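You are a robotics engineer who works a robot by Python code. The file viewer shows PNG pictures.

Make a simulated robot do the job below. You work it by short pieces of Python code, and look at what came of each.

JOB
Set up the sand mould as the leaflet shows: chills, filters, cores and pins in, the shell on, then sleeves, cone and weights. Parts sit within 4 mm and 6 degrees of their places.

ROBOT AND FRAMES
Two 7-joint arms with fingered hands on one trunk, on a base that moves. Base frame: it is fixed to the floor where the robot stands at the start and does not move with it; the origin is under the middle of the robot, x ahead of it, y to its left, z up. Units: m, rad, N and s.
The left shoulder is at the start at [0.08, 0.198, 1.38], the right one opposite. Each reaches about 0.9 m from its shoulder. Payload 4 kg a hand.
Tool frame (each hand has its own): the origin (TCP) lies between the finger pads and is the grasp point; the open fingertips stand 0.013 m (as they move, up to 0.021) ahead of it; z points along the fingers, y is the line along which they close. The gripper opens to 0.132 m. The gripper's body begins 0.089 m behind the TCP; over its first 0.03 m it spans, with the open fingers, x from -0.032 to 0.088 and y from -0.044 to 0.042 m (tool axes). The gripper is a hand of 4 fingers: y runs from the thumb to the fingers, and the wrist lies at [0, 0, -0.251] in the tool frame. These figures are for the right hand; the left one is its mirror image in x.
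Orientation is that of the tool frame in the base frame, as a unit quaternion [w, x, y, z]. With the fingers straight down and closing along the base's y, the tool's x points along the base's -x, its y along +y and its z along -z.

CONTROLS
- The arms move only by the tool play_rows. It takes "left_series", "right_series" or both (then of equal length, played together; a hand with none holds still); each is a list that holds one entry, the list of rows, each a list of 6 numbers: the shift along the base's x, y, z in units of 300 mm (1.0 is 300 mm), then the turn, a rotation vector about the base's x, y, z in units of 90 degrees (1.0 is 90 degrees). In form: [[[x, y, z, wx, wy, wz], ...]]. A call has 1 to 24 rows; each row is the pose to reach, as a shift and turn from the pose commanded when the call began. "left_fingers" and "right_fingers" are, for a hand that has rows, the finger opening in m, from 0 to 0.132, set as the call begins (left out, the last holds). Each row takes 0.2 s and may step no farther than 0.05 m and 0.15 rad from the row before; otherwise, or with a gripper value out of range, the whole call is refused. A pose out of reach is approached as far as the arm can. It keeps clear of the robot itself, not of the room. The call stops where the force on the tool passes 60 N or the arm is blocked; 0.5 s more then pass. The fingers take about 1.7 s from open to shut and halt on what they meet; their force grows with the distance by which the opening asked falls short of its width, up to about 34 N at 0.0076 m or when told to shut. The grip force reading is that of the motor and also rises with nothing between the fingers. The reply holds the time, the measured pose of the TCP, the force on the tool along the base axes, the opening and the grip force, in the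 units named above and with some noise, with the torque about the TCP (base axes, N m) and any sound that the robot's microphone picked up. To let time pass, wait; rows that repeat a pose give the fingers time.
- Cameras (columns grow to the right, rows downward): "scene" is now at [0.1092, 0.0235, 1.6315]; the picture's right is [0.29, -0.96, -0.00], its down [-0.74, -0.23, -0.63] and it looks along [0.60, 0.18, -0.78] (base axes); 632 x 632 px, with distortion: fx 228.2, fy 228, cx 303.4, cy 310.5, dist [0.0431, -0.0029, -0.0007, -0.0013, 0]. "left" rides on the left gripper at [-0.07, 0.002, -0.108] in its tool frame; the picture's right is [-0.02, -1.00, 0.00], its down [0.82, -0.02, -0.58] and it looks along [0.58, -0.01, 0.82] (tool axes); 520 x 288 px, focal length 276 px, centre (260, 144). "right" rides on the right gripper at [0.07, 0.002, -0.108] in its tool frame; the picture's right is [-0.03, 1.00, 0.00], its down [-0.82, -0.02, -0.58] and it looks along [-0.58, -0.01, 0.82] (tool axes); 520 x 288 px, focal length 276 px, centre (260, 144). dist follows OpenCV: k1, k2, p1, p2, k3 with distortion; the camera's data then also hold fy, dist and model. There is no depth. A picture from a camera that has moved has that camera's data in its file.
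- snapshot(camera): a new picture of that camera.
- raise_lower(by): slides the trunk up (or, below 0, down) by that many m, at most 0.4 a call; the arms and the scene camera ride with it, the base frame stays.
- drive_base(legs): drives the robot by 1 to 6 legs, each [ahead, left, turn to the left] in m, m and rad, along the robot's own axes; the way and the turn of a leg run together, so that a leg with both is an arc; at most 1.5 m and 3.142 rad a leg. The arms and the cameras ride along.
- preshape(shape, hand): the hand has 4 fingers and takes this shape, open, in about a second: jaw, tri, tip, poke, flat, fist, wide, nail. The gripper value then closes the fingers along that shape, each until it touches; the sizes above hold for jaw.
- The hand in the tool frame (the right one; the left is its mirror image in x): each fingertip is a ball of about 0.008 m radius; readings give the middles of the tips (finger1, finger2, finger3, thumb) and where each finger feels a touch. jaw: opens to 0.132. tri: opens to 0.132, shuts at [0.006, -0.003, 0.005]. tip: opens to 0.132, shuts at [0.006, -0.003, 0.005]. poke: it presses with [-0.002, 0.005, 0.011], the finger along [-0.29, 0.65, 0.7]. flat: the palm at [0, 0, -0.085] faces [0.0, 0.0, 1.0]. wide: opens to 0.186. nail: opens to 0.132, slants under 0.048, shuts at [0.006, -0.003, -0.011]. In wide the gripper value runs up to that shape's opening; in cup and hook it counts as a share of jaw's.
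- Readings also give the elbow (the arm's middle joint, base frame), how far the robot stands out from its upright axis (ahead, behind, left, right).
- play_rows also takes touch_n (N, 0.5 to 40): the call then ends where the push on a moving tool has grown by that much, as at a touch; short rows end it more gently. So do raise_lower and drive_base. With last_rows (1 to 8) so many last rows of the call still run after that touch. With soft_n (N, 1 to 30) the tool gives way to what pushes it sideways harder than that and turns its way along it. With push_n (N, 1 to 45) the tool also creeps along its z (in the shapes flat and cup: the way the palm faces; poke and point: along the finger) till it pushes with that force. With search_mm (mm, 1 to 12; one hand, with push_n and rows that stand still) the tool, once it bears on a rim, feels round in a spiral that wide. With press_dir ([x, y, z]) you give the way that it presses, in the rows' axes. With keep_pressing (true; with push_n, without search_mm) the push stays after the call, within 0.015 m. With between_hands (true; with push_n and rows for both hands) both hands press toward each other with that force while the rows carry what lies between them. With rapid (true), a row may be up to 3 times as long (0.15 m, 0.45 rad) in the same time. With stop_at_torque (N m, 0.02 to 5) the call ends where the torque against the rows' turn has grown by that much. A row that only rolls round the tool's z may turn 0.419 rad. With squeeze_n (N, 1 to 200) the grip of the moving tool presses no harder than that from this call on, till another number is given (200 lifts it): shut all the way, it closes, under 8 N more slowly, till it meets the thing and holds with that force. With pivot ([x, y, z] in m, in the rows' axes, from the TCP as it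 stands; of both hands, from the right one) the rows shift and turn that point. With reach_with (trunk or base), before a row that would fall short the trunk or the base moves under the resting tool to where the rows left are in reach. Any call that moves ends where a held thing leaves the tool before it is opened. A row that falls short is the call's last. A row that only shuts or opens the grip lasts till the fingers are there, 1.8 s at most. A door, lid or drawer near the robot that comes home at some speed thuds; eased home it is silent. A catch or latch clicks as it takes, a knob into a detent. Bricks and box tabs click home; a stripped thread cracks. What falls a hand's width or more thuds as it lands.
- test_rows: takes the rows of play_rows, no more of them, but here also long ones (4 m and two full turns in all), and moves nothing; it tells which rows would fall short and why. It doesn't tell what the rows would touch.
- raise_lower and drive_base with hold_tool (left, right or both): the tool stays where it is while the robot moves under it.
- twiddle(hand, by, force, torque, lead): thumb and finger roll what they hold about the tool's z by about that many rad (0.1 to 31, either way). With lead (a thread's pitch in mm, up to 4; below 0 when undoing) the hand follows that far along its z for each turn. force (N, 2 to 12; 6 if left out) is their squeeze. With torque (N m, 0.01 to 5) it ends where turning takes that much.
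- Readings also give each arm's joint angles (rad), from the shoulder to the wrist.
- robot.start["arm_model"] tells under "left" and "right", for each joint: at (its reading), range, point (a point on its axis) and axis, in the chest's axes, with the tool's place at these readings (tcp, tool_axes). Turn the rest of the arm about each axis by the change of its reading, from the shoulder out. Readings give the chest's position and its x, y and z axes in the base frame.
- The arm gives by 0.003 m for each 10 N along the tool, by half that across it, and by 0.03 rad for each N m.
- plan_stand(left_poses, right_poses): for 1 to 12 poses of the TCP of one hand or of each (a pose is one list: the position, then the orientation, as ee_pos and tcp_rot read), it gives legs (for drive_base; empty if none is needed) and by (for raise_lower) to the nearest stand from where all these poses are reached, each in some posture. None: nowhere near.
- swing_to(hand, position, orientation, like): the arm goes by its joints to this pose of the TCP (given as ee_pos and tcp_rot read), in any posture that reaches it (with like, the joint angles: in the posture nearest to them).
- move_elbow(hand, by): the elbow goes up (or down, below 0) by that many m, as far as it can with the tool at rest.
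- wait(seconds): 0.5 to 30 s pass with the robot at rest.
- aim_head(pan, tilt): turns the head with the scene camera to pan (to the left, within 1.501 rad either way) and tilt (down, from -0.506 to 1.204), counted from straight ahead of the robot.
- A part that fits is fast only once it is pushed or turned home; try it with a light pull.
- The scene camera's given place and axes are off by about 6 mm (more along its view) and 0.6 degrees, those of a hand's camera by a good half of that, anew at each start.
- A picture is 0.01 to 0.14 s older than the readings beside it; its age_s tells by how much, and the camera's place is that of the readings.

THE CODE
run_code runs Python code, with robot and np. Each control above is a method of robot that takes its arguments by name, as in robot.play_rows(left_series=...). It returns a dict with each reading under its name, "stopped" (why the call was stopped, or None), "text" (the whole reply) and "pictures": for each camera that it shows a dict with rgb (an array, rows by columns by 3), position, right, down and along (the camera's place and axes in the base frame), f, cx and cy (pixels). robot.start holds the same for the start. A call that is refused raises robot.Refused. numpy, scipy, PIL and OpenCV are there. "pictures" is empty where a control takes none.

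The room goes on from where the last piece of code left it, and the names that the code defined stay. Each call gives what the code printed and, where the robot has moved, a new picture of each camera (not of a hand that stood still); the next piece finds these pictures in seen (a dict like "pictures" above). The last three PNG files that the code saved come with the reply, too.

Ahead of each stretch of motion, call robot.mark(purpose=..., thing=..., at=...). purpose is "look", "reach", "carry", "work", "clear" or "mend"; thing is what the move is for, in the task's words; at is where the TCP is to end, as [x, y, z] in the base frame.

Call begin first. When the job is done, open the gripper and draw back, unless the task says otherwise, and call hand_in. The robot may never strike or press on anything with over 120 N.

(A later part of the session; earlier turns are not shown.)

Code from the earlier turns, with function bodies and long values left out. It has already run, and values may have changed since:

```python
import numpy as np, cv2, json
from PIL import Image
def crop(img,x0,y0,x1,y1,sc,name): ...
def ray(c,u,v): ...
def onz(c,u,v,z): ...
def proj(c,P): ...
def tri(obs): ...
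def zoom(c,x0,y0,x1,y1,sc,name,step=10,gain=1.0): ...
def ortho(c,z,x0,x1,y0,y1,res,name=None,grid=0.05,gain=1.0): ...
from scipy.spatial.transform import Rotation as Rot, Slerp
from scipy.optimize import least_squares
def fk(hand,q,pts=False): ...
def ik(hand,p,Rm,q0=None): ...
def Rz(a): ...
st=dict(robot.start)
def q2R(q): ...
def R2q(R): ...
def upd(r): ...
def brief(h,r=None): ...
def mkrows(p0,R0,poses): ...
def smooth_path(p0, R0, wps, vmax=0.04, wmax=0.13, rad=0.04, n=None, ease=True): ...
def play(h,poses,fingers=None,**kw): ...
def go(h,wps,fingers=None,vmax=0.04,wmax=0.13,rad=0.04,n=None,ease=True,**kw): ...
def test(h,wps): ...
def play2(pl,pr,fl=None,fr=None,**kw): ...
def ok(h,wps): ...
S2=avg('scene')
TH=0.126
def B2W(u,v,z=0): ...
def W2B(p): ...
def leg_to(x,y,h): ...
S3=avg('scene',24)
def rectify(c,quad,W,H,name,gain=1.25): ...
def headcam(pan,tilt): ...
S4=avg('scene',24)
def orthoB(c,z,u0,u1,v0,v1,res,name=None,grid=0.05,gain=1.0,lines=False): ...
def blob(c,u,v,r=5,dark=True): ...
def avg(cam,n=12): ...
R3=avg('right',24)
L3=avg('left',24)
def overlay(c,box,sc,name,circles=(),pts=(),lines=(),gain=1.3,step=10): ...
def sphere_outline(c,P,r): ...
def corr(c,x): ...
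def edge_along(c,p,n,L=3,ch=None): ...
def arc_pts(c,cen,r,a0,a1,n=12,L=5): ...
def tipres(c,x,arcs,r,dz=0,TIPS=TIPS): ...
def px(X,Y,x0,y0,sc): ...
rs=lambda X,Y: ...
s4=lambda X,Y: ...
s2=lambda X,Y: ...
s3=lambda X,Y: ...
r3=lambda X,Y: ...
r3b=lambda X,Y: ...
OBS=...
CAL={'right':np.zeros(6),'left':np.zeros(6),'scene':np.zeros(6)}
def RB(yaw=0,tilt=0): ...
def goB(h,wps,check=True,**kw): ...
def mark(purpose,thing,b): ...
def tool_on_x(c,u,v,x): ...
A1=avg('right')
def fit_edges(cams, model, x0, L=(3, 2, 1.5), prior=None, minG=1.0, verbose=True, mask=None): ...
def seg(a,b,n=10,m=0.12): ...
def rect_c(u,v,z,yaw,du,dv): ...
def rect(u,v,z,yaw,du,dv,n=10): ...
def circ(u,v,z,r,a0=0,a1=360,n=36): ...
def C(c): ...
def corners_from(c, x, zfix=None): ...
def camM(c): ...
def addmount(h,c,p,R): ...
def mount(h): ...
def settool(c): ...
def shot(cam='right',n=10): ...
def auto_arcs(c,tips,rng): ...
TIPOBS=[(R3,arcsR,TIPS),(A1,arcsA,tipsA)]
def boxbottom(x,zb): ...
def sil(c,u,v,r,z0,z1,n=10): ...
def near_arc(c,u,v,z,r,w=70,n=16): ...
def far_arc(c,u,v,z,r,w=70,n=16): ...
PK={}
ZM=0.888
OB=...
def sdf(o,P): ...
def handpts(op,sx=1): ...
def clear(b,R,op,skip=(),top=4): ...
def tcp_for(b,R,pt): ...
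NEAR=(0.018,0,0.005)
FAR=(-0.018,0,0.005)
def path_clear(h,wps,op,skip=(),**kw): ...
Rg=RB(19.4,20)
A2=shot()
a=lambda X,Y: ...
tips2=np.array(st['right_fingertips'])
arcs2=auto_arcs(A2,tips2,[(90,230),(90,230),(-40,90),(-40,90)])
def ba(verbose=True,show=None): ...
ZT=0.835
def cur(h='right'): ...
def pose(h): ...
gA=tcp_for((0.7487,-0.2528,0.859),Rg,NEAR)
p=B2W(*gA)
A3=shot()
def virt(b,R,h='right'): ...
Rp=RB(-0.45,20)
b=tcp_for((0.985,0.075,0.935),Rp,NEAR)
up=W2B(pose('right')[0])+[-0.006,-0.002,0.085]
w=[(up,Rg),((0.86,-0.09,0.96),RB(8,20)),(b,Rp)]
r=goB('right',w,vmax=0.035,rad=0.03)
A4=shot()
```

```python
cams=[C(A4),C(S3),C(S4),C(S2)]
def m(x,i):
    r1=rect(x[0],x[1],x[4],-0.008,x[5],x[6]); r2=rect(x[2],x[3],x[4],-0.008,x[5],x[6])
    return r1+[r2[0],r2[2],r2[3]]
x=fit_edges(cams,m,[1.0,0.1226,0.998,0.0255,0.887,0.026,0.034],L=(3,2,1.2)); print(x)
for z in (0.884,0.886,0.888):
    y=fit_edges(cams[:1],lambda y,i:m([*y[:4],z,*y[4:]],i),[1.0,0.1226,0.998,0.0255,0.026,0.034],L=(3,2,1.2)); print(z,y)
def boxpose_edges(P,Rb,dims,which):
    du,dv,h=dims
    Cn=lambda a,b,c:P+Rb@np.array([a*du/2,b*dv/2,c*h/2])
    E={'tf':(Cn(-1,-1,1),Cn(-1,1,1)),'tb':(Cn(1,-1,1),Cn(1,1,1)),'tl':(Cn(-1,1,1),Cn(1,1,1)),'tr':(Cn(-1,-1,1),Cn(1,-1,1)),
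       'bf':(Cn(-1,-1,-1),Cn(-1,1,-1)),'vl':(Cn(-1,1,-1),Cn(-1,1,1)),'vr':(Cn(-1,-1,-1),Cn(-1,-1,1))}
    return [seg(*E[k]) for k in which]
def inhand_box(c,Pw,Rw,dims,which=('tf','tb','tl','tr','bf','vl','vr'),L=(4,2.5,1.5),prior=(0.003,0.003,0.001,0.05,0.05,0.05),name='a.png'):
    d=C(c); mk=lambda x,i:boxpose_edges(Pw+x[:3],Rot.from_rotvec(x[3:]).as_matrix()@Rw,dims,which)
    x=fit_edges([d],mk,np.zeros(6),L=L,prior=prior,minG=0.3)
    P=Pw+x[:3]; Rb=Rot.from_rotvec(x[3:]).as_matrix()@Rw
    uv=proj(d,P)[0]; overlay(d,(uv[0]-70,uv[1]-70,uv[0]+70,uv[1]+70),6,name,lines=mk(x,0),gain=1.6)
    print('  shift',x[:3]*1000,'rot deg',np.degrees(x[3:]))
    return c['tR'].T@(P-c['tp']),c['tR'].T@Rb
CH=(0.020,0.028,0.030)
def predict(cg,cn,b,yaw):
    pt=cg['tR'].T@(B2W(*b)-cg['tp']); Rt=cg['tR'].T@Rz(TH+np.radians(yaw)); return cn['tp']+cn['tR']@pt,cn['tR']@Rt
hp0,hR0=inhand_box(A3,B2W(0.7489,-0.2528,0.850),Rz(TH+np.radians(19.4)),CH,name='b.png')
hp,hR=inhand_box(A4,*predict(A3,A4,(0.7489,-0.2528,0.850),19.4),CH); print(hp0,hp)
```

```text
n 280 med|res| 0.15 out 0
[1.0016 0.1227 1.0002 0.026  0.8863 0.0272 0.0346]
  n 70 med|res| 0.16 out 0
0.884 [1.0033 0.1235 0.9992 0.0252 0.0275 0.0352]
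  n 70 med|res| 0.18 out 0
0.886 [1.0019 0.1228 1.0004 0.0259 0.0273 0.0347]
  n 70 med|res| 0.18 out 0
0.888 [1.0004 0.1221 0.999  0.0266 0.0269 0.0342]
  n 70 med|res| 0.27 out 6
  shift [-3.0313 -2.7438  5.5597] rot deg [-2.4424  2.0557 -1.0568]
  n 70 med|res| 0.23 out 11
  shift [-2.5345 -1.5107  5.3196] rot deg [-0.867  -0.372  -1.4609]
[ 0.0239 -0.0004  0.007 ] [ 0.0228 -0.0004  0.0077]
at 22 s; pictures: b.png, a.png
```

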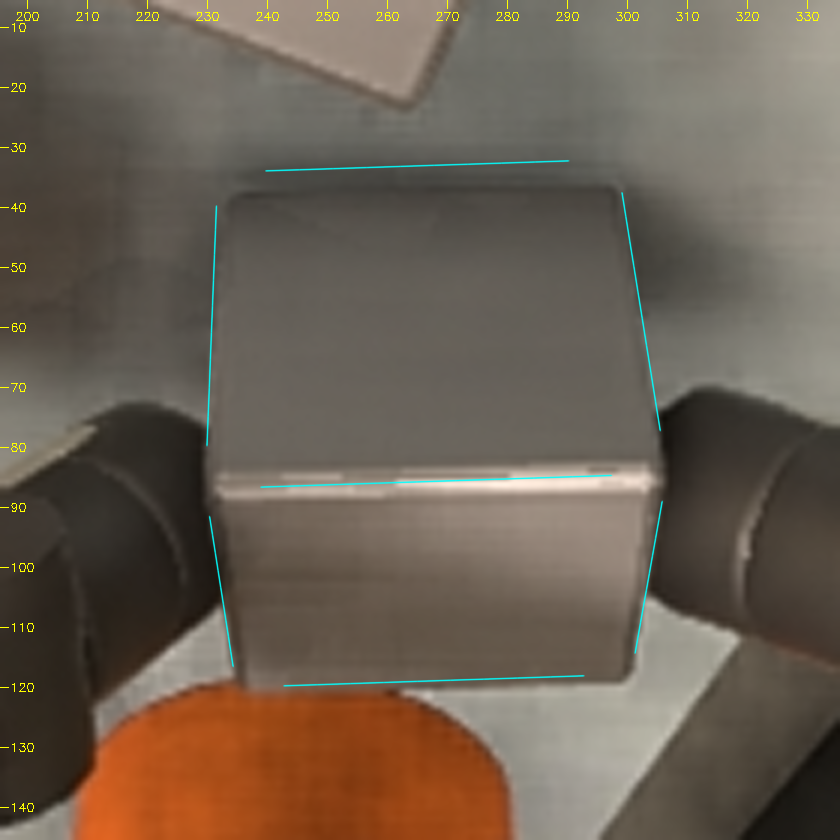

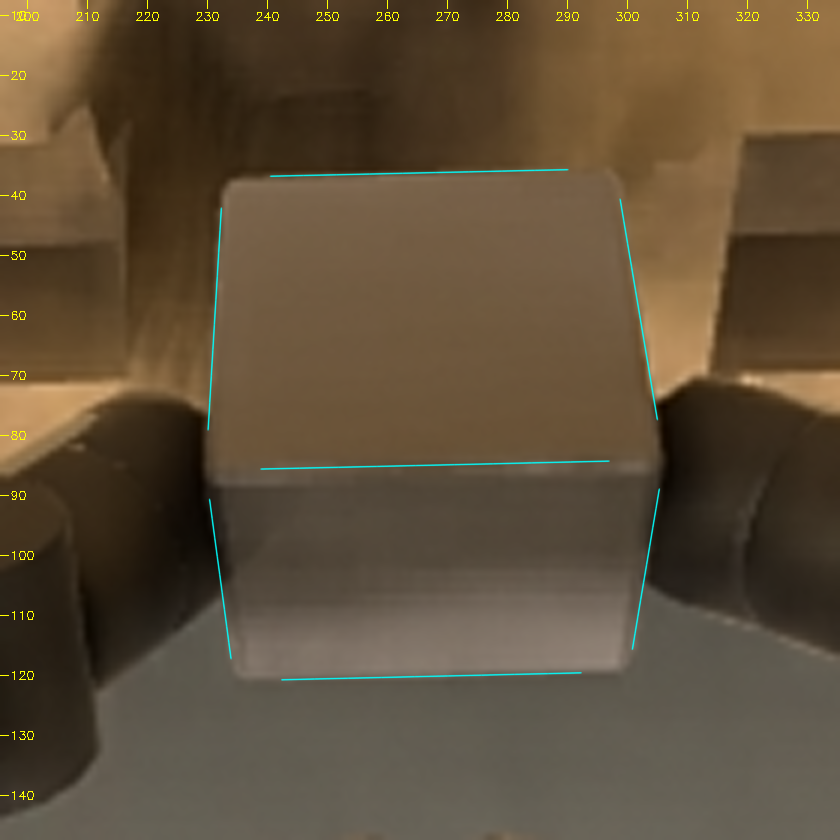

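```python
ZM=0.8863
CH=(0.0215,0.0295,0.0315)
hp,hR=inhand_box(A4,*predict(A3,A4,(0.7489,-0.2528,0.850),19.4),CH,prior=(0.003,0.003,0.0003,0.01,0.01,0.03)); print(hp)
Pw=A4['tp']+A4['tR']@hp; Rw=A4['tR']@hR; print(W2B(Pw),np.degrees(Rot.from_matrix(Rz(-TH)@Rw).as_rotvec()))
d=C(A4)
for n,u,v in [('BL floor',px(1207,230,120,0,5)[0],px(1207,230,120,0,5)[1])]:
    r_=ray(d,u,v); o=W2B(d['position']); rb=W2B(r_); t=(1.0016+0.0135-o[0])/rb[0]; print(n,o+rb*t)
```

```text
n 70 med|res| 0.24 out 8
  shift [ 2.1752 -0.8916  0.0924] rot deg [-0.8887 -0.2319 -1.7889]
[ 0.0202 -0.0004  0.0142]
[0.9856 0.0756 0.9255] [-0.5847 -0.1246 -1.4647]
BL floor [1.0151 0.1396 0.8638]
at 22 s; pictures: a.png
```

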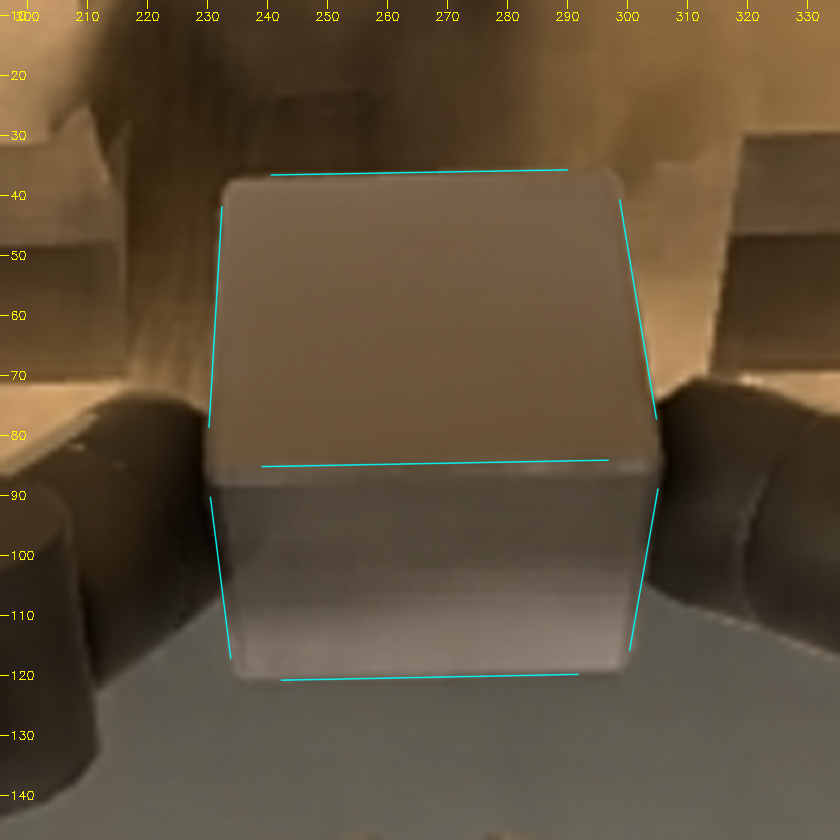

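```python
def descend(h,b,R,step=0.005,touch=4,first=None,**kw):
    p0,R0=pose(h); p1=B2W(*b); n=max(2,int(np.ceil(np.linalg.norm(p1-p0)/step)))
    ps=[]
    for i in range(1,n+1):
        p=p1.copy(); p[2]=p0[2]+(p1[2]-p0[2])*i/n; ps.append((p,R))
    r=play(h,ps[:24],touch_n=touch,**kw); brief(h); print('  at',W2B(pose(h)[0]),'aim',np.array(b)); return r
hpA=hp+A4['tR'].T@B2W(-0.0009,0,0)
Rp=RB(0.1,20)
fin=tcp_for((1.0016,0.1227,0.8715+0.0157),Rp,hpA); print(fin,W2B(B2W(*fin)+Rp@np.array(NEAR)))
r=goB('right',[(fin+[0,0,0.03],Rp),(fin+[0,0,0.020],Rp)],vmax=0.02,rad=0.01)
A5=shot()
r=descend('right',fin,Rp)
```

```text
[1.0166 0.1232 0.9075] [1.0014 0.1231 0.8966]
right t 23.7 p [0.9934 0.2492 0.9266] z [ 0.3356  0.0374 -0.9412] yaw 7.1 F [0.6, -0.2, -1.7] T [-0.02, -0.03, 0.01] w 0.0241 gf 15.5 stop None
  bench [1.0168 0.1224 0.9266]
right t 24.8 p [0.9926 0.2502 0.9063] z [ 0.3369  0.0452 -0.9405] yaw 7.7 F [-0.3, -0.9, -2.1] T [0.0, -0.02, 0.0] w 0.0241 gf 16.0 stop None
  at [1.0162 0.1235 0.9063] aim [1.0166 0.1232 0.9075]
at 25 s; pictures: scene, right
```

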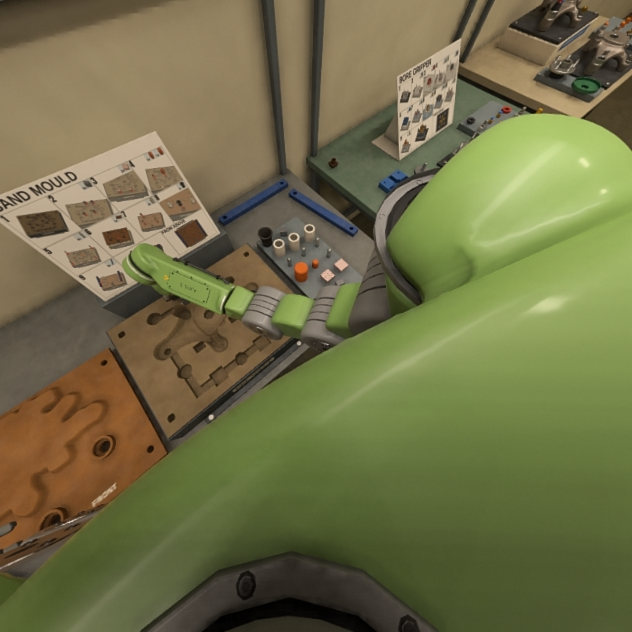

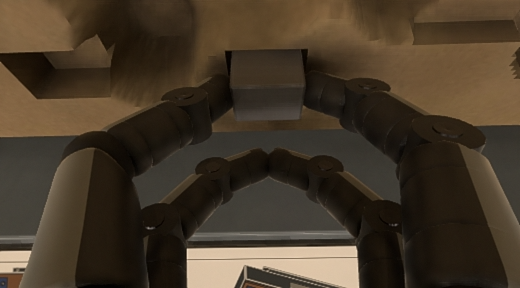

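```python
def release(h,op,lift,R=None,hold=2,thing='',n=4):
    p0,R0=pose(h); R=R0 if R is None else R
    tgt=p0+B2W(*lift); robot.mark(purpose='clear',thing=thing,at=[float(x) for x in tgt])
    ps=[(p0,R0)]*hold+smooth_path(p0,R0,[(tgt,R)],n=n)
    r=play(h,ps,fingers=op); brief(h); return r
r=release('right',0.043,(-0.012,0,0.05),thing='first chill',hold=3)
A6=shot()
del OB['A']
for k in 'BCD': OB[k]=OB[k][:4]+(0.022,0.030,0.866)
def options(name,zg,yaws,ops,tilts=(0,15,25),pairs=(('N',NEAR),('F',FAR))):
    o=OB[name]
    for yw,op in zip(yaws,ops):
        for pn,pt in pairs:
            for t in tilts:
                R=RB(yw,t if pn=='N' else -t); b=tcp_for((o[1],o[2],zg),R,pt)
                print(yw,pn,t,clear(b,R,op,(name,'tray'),2),clear(b,R,0,(name,'tray'),2),ok('right',[(B2W(0.85,-0.1,0.98),RB(0)),(B2W(*b),R)])[0])
options('D',0.8595,(-37,53,-127),(0.043,0.035,0.035))
overlay(C(A6),(160,0,380,140),6,'a.png',lines=rect(1.0016,0.1227,ZM,-0.008,0.027,0.0345),gain=1.4);
```

```text
right t 27.5 p [0.9802 0.2502 0.9579] z [ 0.339   0.0484 -0.9395] yaw 7.5 F [-0.8, -0.4, -0.2] T [0.0, 0.01, 0.0] w 0.0437 gf 0.2 stop None
-37 N 0 [('cone', 5.1), ('s1', 27.0)] [('cone', 9.6), ('s2', 32.2)] False
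-37 N 15 [('cone', -5.2), ('s2', 21.2)] [('cone', -0.1), ('s2', 20.2)] True
-37 N 25 [('cone', -11.7), ('s2', 12.4)] [('cone', -6.3), ('s2', 11.7)] True
-37 F 0 [('cone', -16.8), ('s2', -3.1)] [('cone', -9.8), ('s2', -3.4)] True
-37 F 15 [('cone', -13.0), ('s2', 3.2)] [('cone', -3.3), ('s2', 6.9)] False
-37 F 25 [('cone', -8.7), ('s2', 6.0)] [('cone', 1.8), ('s2', 11.9)] False
53 N 0 [('cone', -6.3), ('s3', 11.0)] [('cone', -7.3), ('s2', 17.2)] True
53 N 15 [('cone', -0.2), ('s2', 3.4)] [('cone', 2.5), ('s2', 6.6)] False
53 N 25 [('s2', -3.6), ('cone', 2.8)] [('s2', -0.4), ('cone', 7.5)] False
53 F 0 [('s2', -12.3), ('s3', 11.0)] [('s2', -5.5), ('s3', 17.6)] True
53 F 15 [('s2', -5.7), ('s3', 7.6)] [('s2', 2.2), ('s3', 14.7)] False
53 F 25 [('s2', -0.7), ('s3', 6.5)] [('s2', 7.6), ('cone', 7.9)] False
-127 N 0 [('s2', -12.3), ('s3', 11.0)] [('s2', -5.5), ('s3', 17.6)] True
-127 N 15 [('s2', -5.7), ('s3', 7.6)] [('s2', 2.2), ('s3', 14.7)] False
-127 N 25 [('s2', -0.7), ('s3', 6.5)] [('s2', 7.6), ('cone', 7.9)] False
-127 F 0 [('cone', -6.3), ('s3', 11.0)] [('cone', -7.3), ('s2', 17.2)] False
-127 F 15 [('cone', -0.2), ('s2', 3.4)] [('cone', 2.5), ('s2', 6.6)] False
-127 F 25 [('s2', -3.6), ('cone', 2.8)] [('s2', -0.4), ('cone', 7.5)] False
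at 28 s; pictures: scene, right, a.png
```

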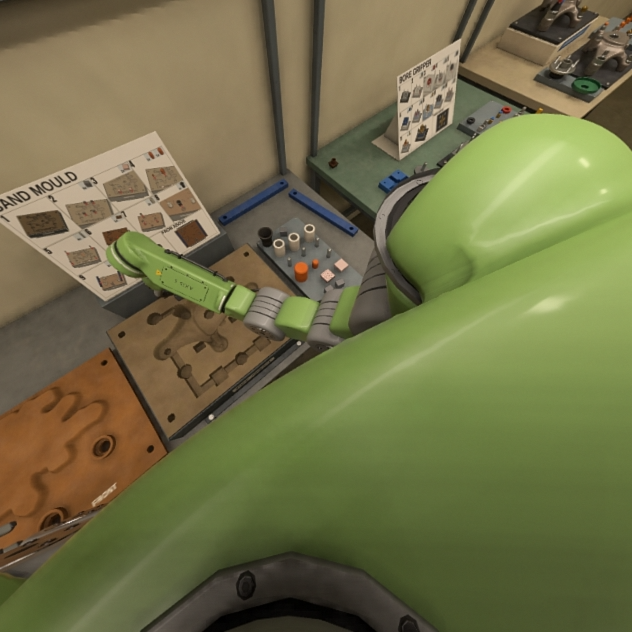

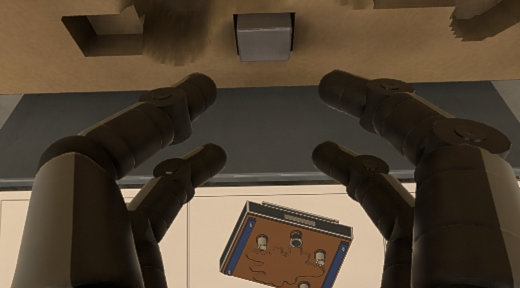

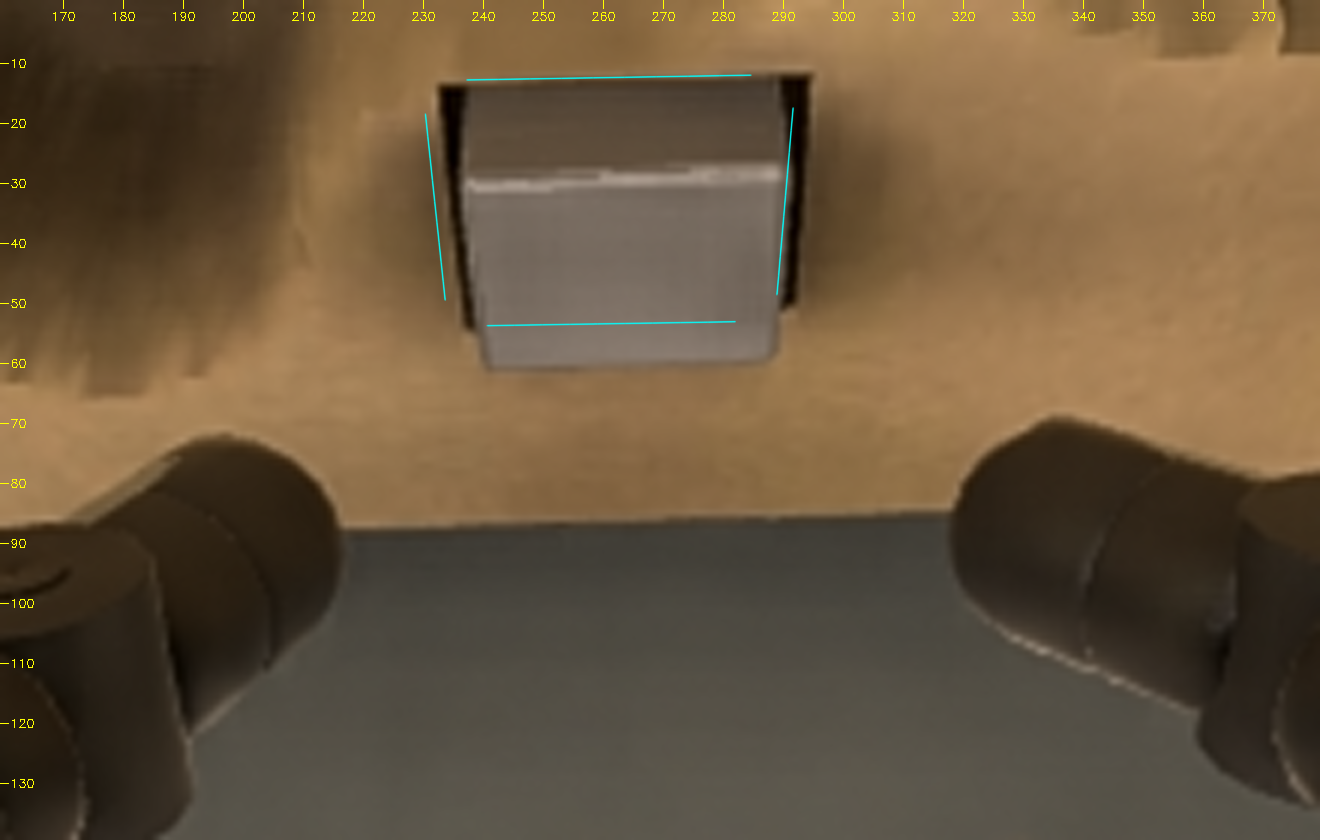

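```python
z=zoom(A6,200,190,370,288,8,'a.png',step=0); Image.fromarray(z[::-1,::-1].copy()).save('a.png')
for t in (0,3,6):
    R=RB(-37,t); b=tcp_for((1.023,-0.316,0.8595),R,NEAR)
    print(t,clear(b,R,0.04,('D','tray'),2),ok('right',[(B2W(0.95,-0.1,0.97),RB(0)),(B2W(*b)+[0,0,0.07],R),(B2W(*b),R)])[1][:300])
```

```text
0 [('cone', 5.4), ('s1', 27.5)] right hand would fall short: row 3 (row 3: the arm is stretched; short by 0.032 m and 0.0 rad; the last pose is in reach with the trunk moved by -0.05 m; with reach_with the robot looks for a place from which the rows are in reach)
right fingertips at the last pose, as now bent (base frame): [[1.07,
3 [('cone', 3.3), ('s1', 26.5)] every row is in reach
right fingertips at the last pose, as now bent (base frame): [[1.07, -0.161, 0.859], [1.102, -0.178, 0.861], [1.073, -0.229, 0.861], [1.04, -0.212, 0.859]]
6 [('cone', 1.2), ('s1', 25.6)] every row is in reach
right fingertips at the last pose, as now bent (base frame): [[1.07, -0.161, 0.859], [1.102, -0.178, 0.863], [1.072, -0.229, 0.863], [1.04, -0.211, 0.859]]
at 28 s; pictures: scene, a.png
```

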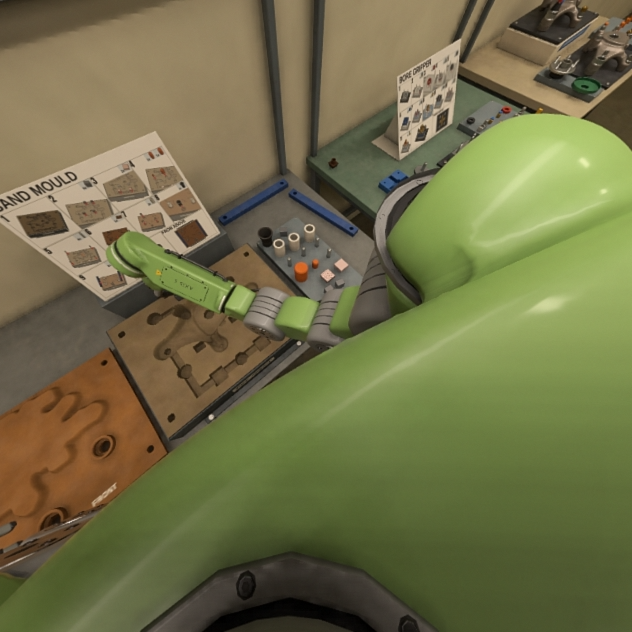

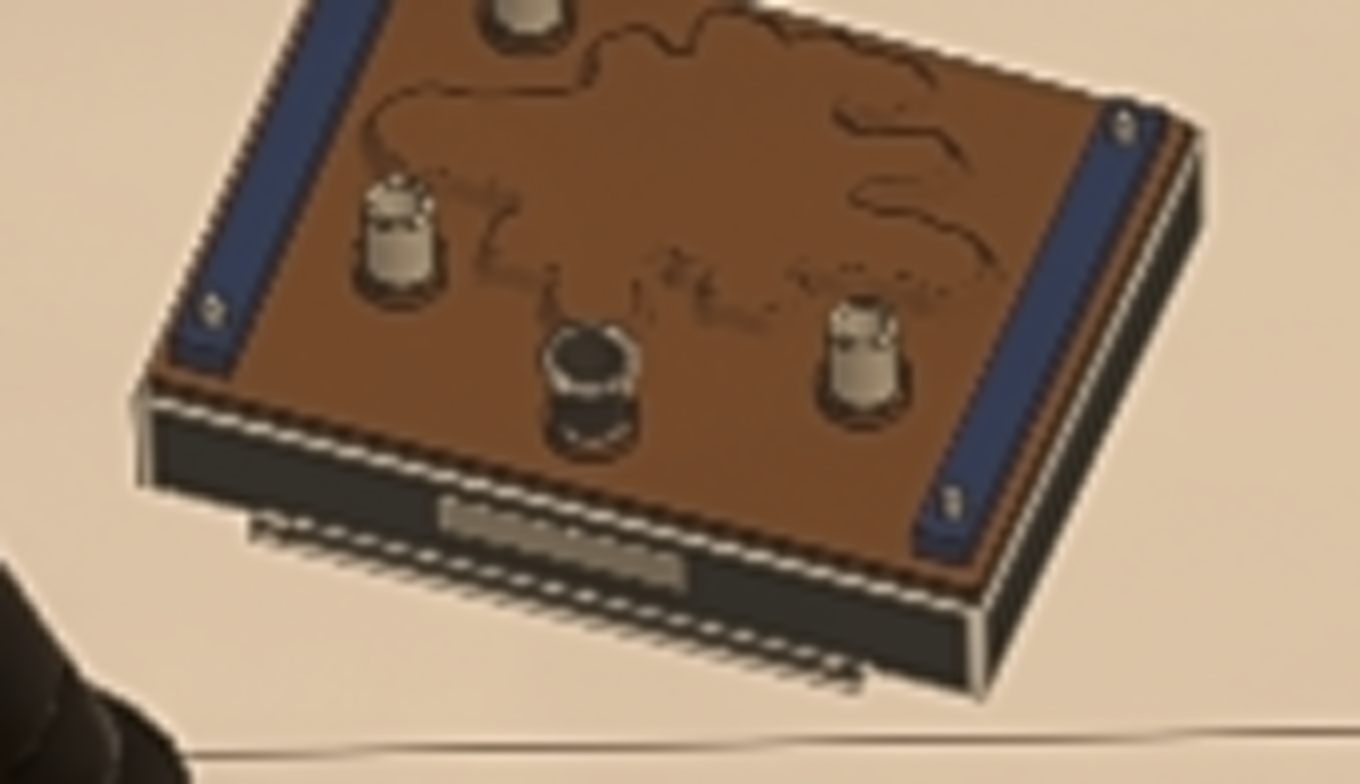

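```python
Rg=RB(-37,3); gD=tcp_for((1.023,-0.316,0.8595),Rg,NEAR)
mark('reach','second chill',gD)
r=goB('right',[((1.0,-0.12,0.97),RB(-18,12)),(gD+[-0.006,0,0.065],Rg)],fingers=0.04,vmax=0.042,rad=0.1)
D1=shot()
overlay(C(D1),(120,0,440,160),4,'a.png',lines=rect(1.023,-0.316,0.866,np.radians(-37),0.02,0.028)+[circ(1.031,-0.2383,0.8985,0.026)],gain=1.2);
```

```text
right t 30.9 p [ 1.0648 -0.1954  0.9308] z [ 0.0496 -0.0287 -0.9983] yaw -29.8 F [0.4, -0.3, -0.3] T [-0.01, -0.03, -0.02] w 0.0395 gf 0.1 stop None
  bench [ 1.0318 -0.3277  0.9308]
at 31 s; pictures: scene, right, a.png
```

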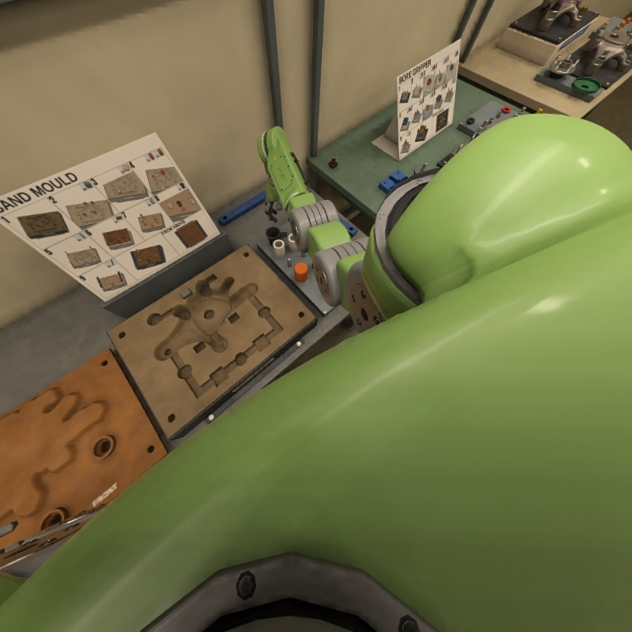

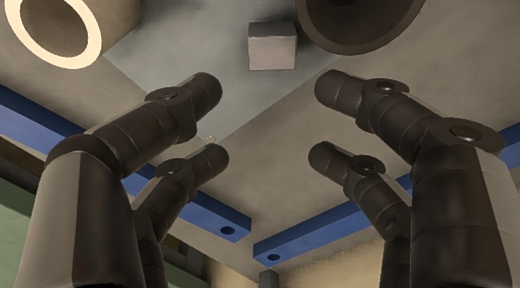

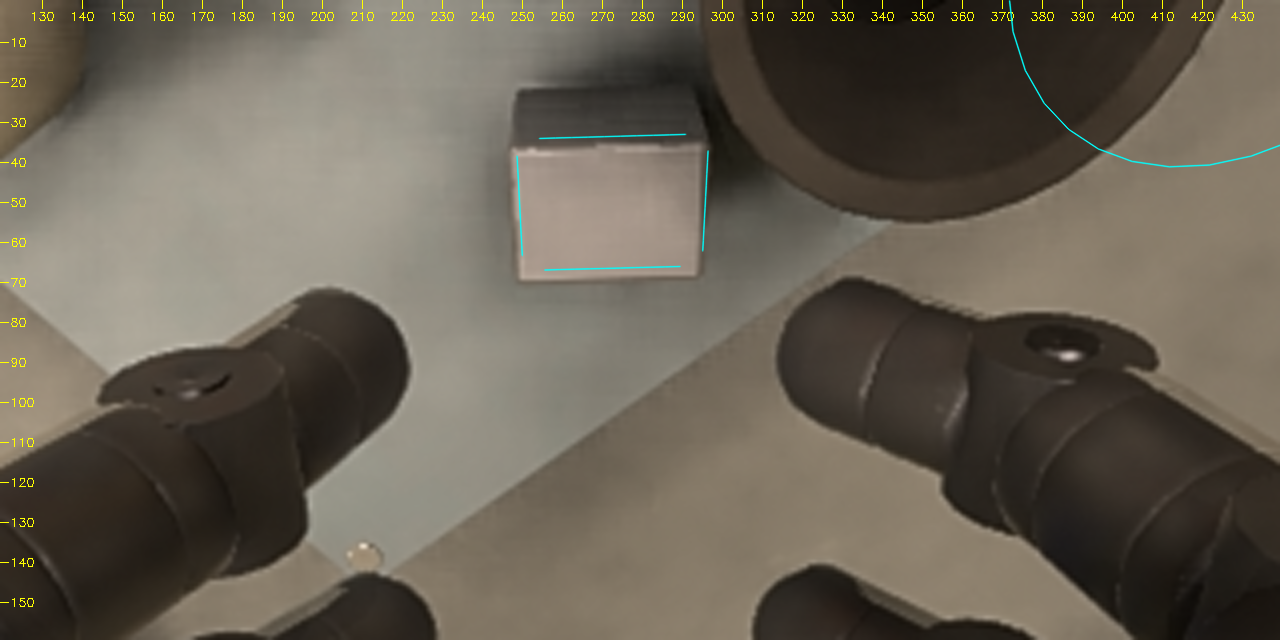

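```python
S5=shot('scene')
zoom(S5,235,180,335,280,9,'a.png',gain=1.5); zoom(S4,235,180,335,280,9,'b.png',gain=1.5)
zoom(D1,0,0,520,288,3,'c.png',step=20,gain=1.6)
print(r['text'])
```

```text
t: 30.9
left_ee_pos: [0.5476, 0.7138, 1.0607]
left_tcp_rot: [0.0, 0.996, 0.092, -0.001]
left_force: [1.2, 0.3, -0.1]
left_ft_torque: [0.04, -0.03, 0.01]
left_gripper_width: 0.1319
left_finger_force: 0.0
left_shape: jaw
left_fingertips: [[-0.0184, 0.0737, 0.0048], [0.0181, 0.0738, 0.0053], [0.0179, -0.0741, 0.0052], [-0.0178, -0.074, 0.0051]]
left_joint angles: [1.159, -0.372, 1.592, 0.845, 1.311, -2.876, -1.36]
left_elbow: [0.4645, 0.4383, 1.1974]
right_ee_pos: [1.0653, -0.1959, 0.9316]
right_tcp_rot: [0.027, 0.258, 0.966, -0.007]
right_force: [0.4, -0.3, -0.3]
right_ft_torque: [-0.01, -0.03, -0.02]
right_gripper_width: 0.0395
right_finger_force: 0.1
right_shape: tip
right_fingertips: [[0.0184, 0.0276, 0.005], [-0.0181, 0.0282, 0.0055], [-0.0186, -0.0278, 0.0053], [0.0188, -0.0273, 0.0058]]
right_joint angles: [0.351, 0.757, 0.264, 0.607, 2.51, 1.911, 1.248]
right_elbow: [0.7511, -0.1211, 1.2001]
right joints allow a turn about the tool's z of: [1.745, -4.363]
trunk travel left (down, up): [-0.79, 0.05]
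robot x, y, heading: [0.3799, 0.1271, 0.122]
stands out: [0.702, 0.275, 0.645, 0.474]
chest position: [0.381, 0.1285, 1.3813]
chest axes: [[0.9924, 0.1232, -0.0022], [-0.1232, 0.9924, -0.0003], [0.0021, 0.0006, 1.0]]
head pan, tilt: [-0.7, 1.19]
at 31 s; pictures: a.png, b.png, c.png
```

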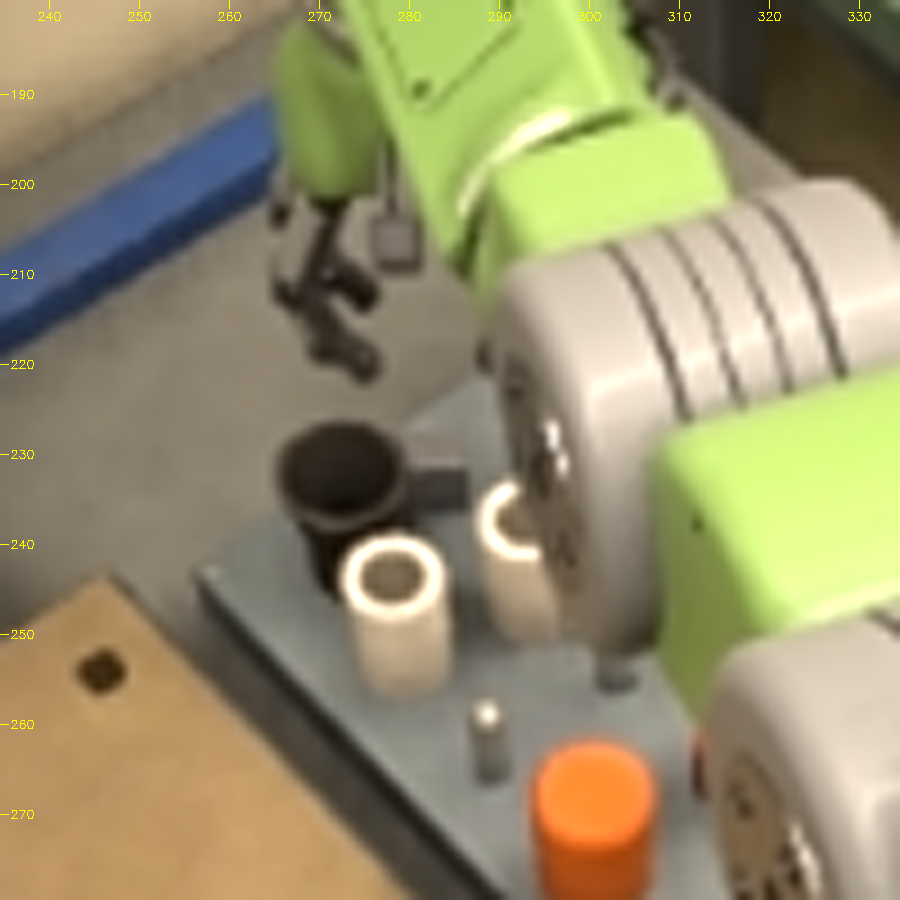

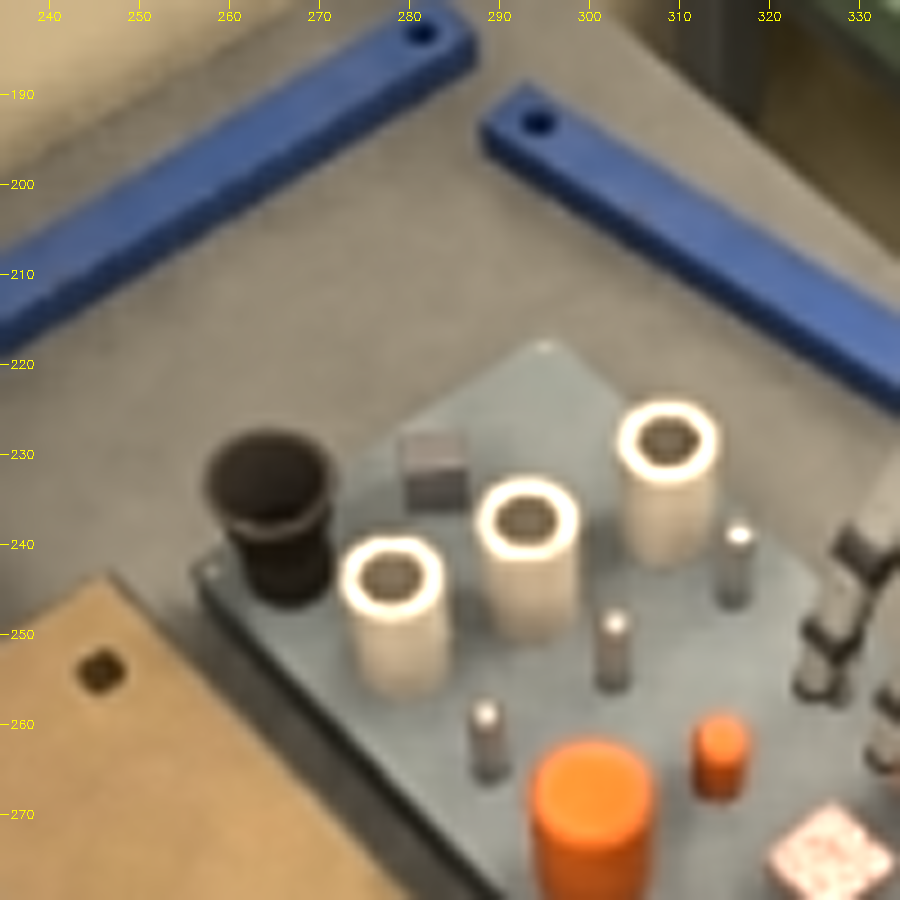

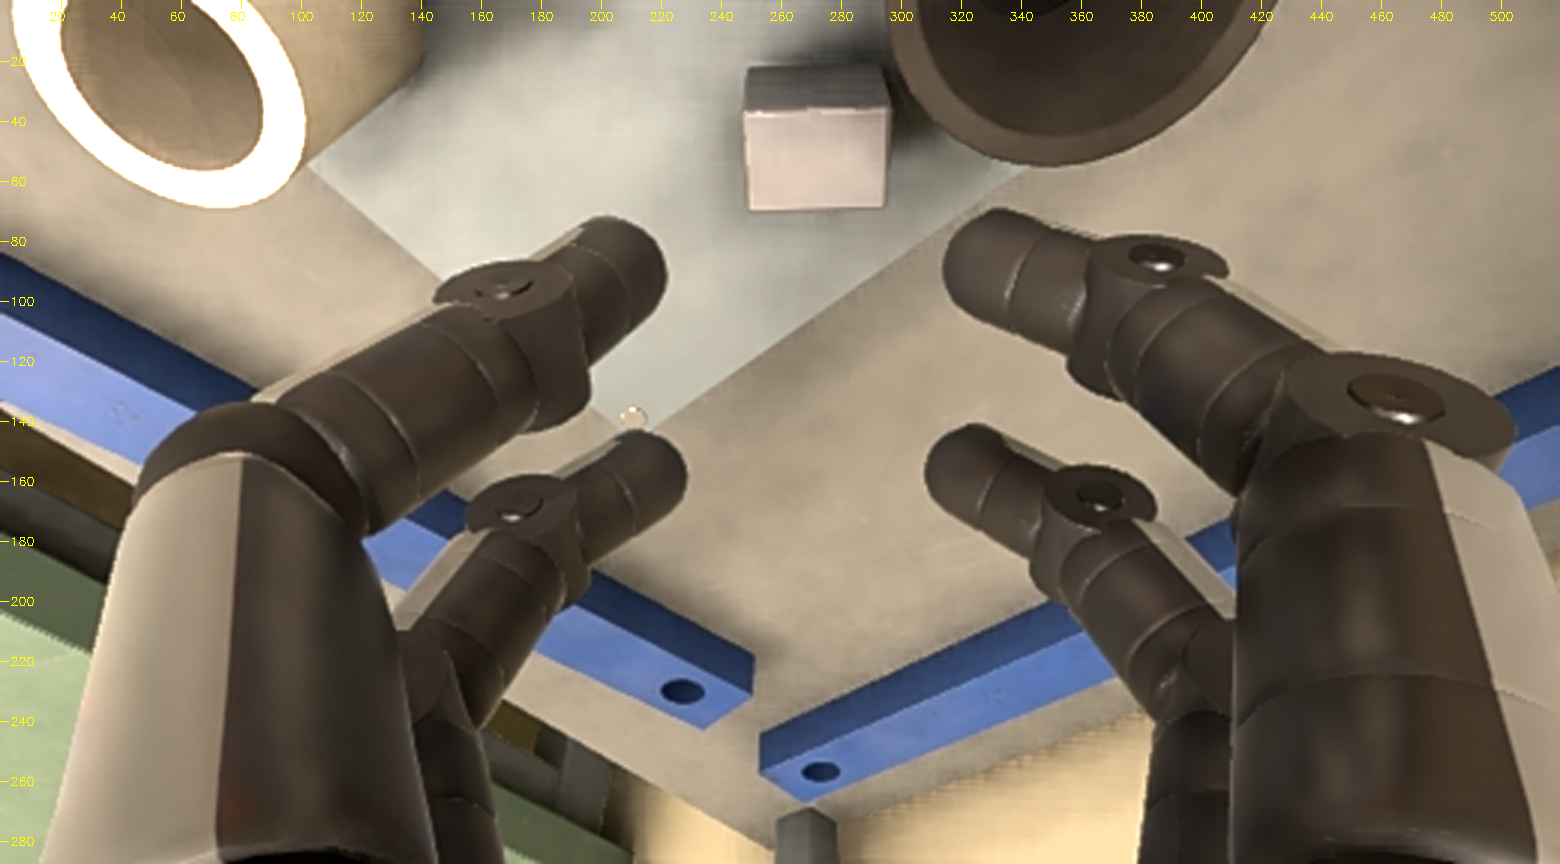

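```python
print(W2B(onz(C(S5),272.2,232.3,0.8985)),W2B(onz(C(S4),264.4,233.3,0.8985)))
cams=[C(R3),C(S3),C(S4),C(S2)]
x0=fit_edges(cams,lambda x,i:[circ(*x) if i==0 else far_arc(cams[i],*x,w=100)],[1.031,-0.2383,0.8985,0.029],L=(2,1.5,1)); print('cone before',x0)
cams=[C(D1),C(S5)]
xc=fit_edges(cams,lambda x,i:[far_arc(cams[i],*x,w=100,n=30)],[1.02,-0.268,0.8985,0.03],L=(8,4,2,1.5),prior=[0.01,0.01,0.001,0.002]); print('cone now',xc)
xD=fit_edges([C(D1)],lambda x,i:rect(x[0],x[1],0.8655,x[2],x[3],x[4]),[1.024,-0.3175,np.radians(-37),0.02,0.028]); print(xD,np.degrees(xD[2]))
overlay(C(D1),(120,0,440,160),4,'a.png',lines=rect(xD[0],xD[1],0.8655,*xD[2:])+[circ(*xc)],gain=1.4)
overlay(C(R3),(300,200,400,288),10,'b.png',lines=[circ(*x0),circ(x0[0],x0[1],ZT,0.019)],gain=2.0)
print(test('right',[(B2W(1.0,-0.12,0.97),RB(-18,12)),(B2W(1.004,0.124,0.958),RB(0,20))]))
```

```text
[ 1.0147 -0.2635  0.8985] [ 1.0299 -0.2379  0.8985]
  n 84 med|res| 0.28 out 0
cone before [ 1.0309 -0.2382  0.8977  0.0293]
  n 53 med|res| 0.19 out 10
cone now [ 1.028  -0.2717  0.8823  0.0283]
  n 40 med|res| 0.12 out 0
[ 1.024  -0.3176 -0.627   0.0202  0.028 ] -35.92449057521437
every row is in reach
right fingertips at the last pose, as now bent (base frame): [[0.962, 0.275, 0.947], [0.996, 0.279, 0.959], [1.003, 0.224, 0.959], [0.968, 0.22, 0.946]]
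at 31 s; pictures: scene, a.png, b.png
```

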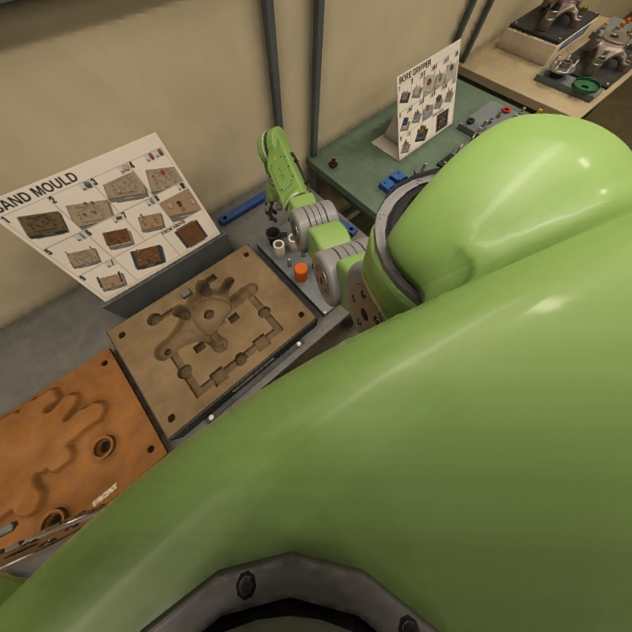

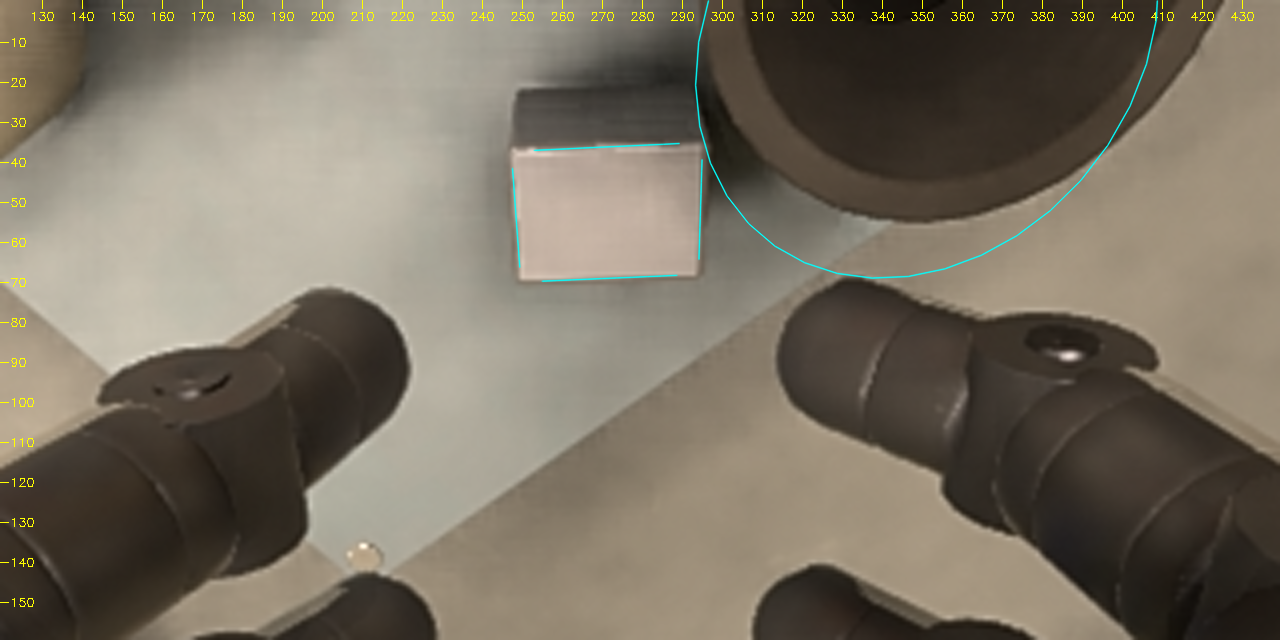

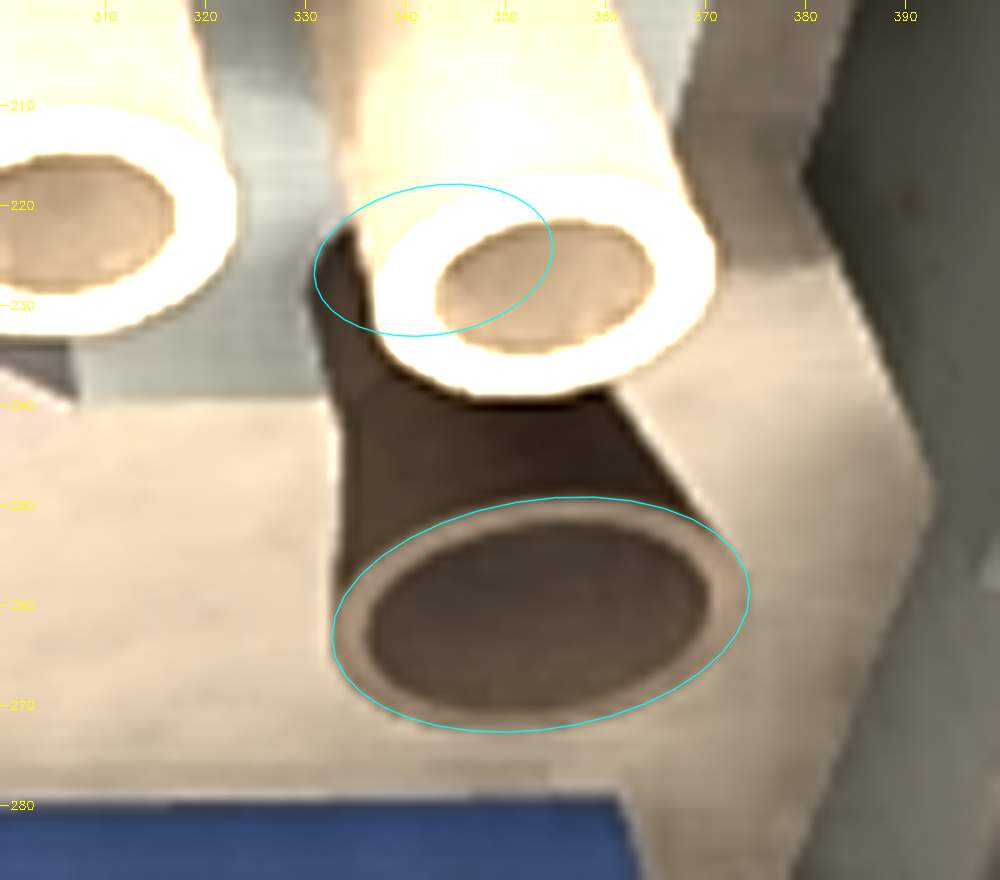

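```python
cams=[C(D1),C(S5)]
xc=fit_edges(cams,lambda x,i:[far_arc(cams[i],*x,w=100,n=30)],[1.0147,-0.2635,0.898,0.0295],L=(4,2,1.5),prior=[0.01,0.01,0.001,0.002]); print('cone now',xc)
overlay(C(D1),(120,0,440,160),4,'a.png',lines=rect(xD[0],xD[1],0.8655,*xD[2:])+[circ(*xc)],gain=1.4)
OB['cone']=('cyl',xc[0],xc[1],0.03,0.898); OB['D']=('box',1.024,-0.3176,-35.9,0.022,0.03,0.866)
for t in (0,-3):
  for off in (0.003,0.004,0.005):
    R=RB(-35.9,t); pb=np.array([1.024+off*0.81,-0.3176-off*0.587,0.8595]); b=tcp_for(pb,R,NEAR)
    print(t,off,clear(b,R,0.04,('D','tray'),2),clear(b,R,0.024,('D','tray'),2),clear(b+[0,0,0.02],R,0.04,('D','tray'),1),[ok('right',[(B2W(*b)+[0,0,dz],R)])[0] for dz in (0.065,0.08,0.1)])
```

```text
n 47 med|res| 0.17 out 1
cone now [ 1.0159 -0.264   0.8976  0.0289]
0 0.003 [('cone', 0.2), ('s1', 29.6)] [('cone', -0.6), ('s1', 32.6)] [('cone', 0.7)] [True, True, True]
0 0.004 [('cone', 1.2), ('s1', 30.1)] [('cone', 0.4), ('s1', 33.1)] [('cone', 1.7)] [True, True, True]
0 0.005 [('cone', 2.2), ('s1', 30.6)] [('cone', 1.3), ('s1', 33.6)] [('cone', 2.7)] [True, True, True]
-3 0.003 [('cone', 1.6), ('s1', 30.9)] [('cone', 1.2), ('s1', 33.8)] [('cone', 1.7)] [True, True, True]
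-3 0.004 [('cone', 2.6), ('s1', 31.5)] [('cone', 2.2), ('s1', 34.4)] [('cone', 2.6)] [True, True, True]
-3 0.005 [('cone', 3.6), ('s1', 32.0)] [('cone', 3.2), ('s1', 34.9)] [('cone', 3.6)] [False, True, True]
at 31 s; pictures: scene, a.png
```

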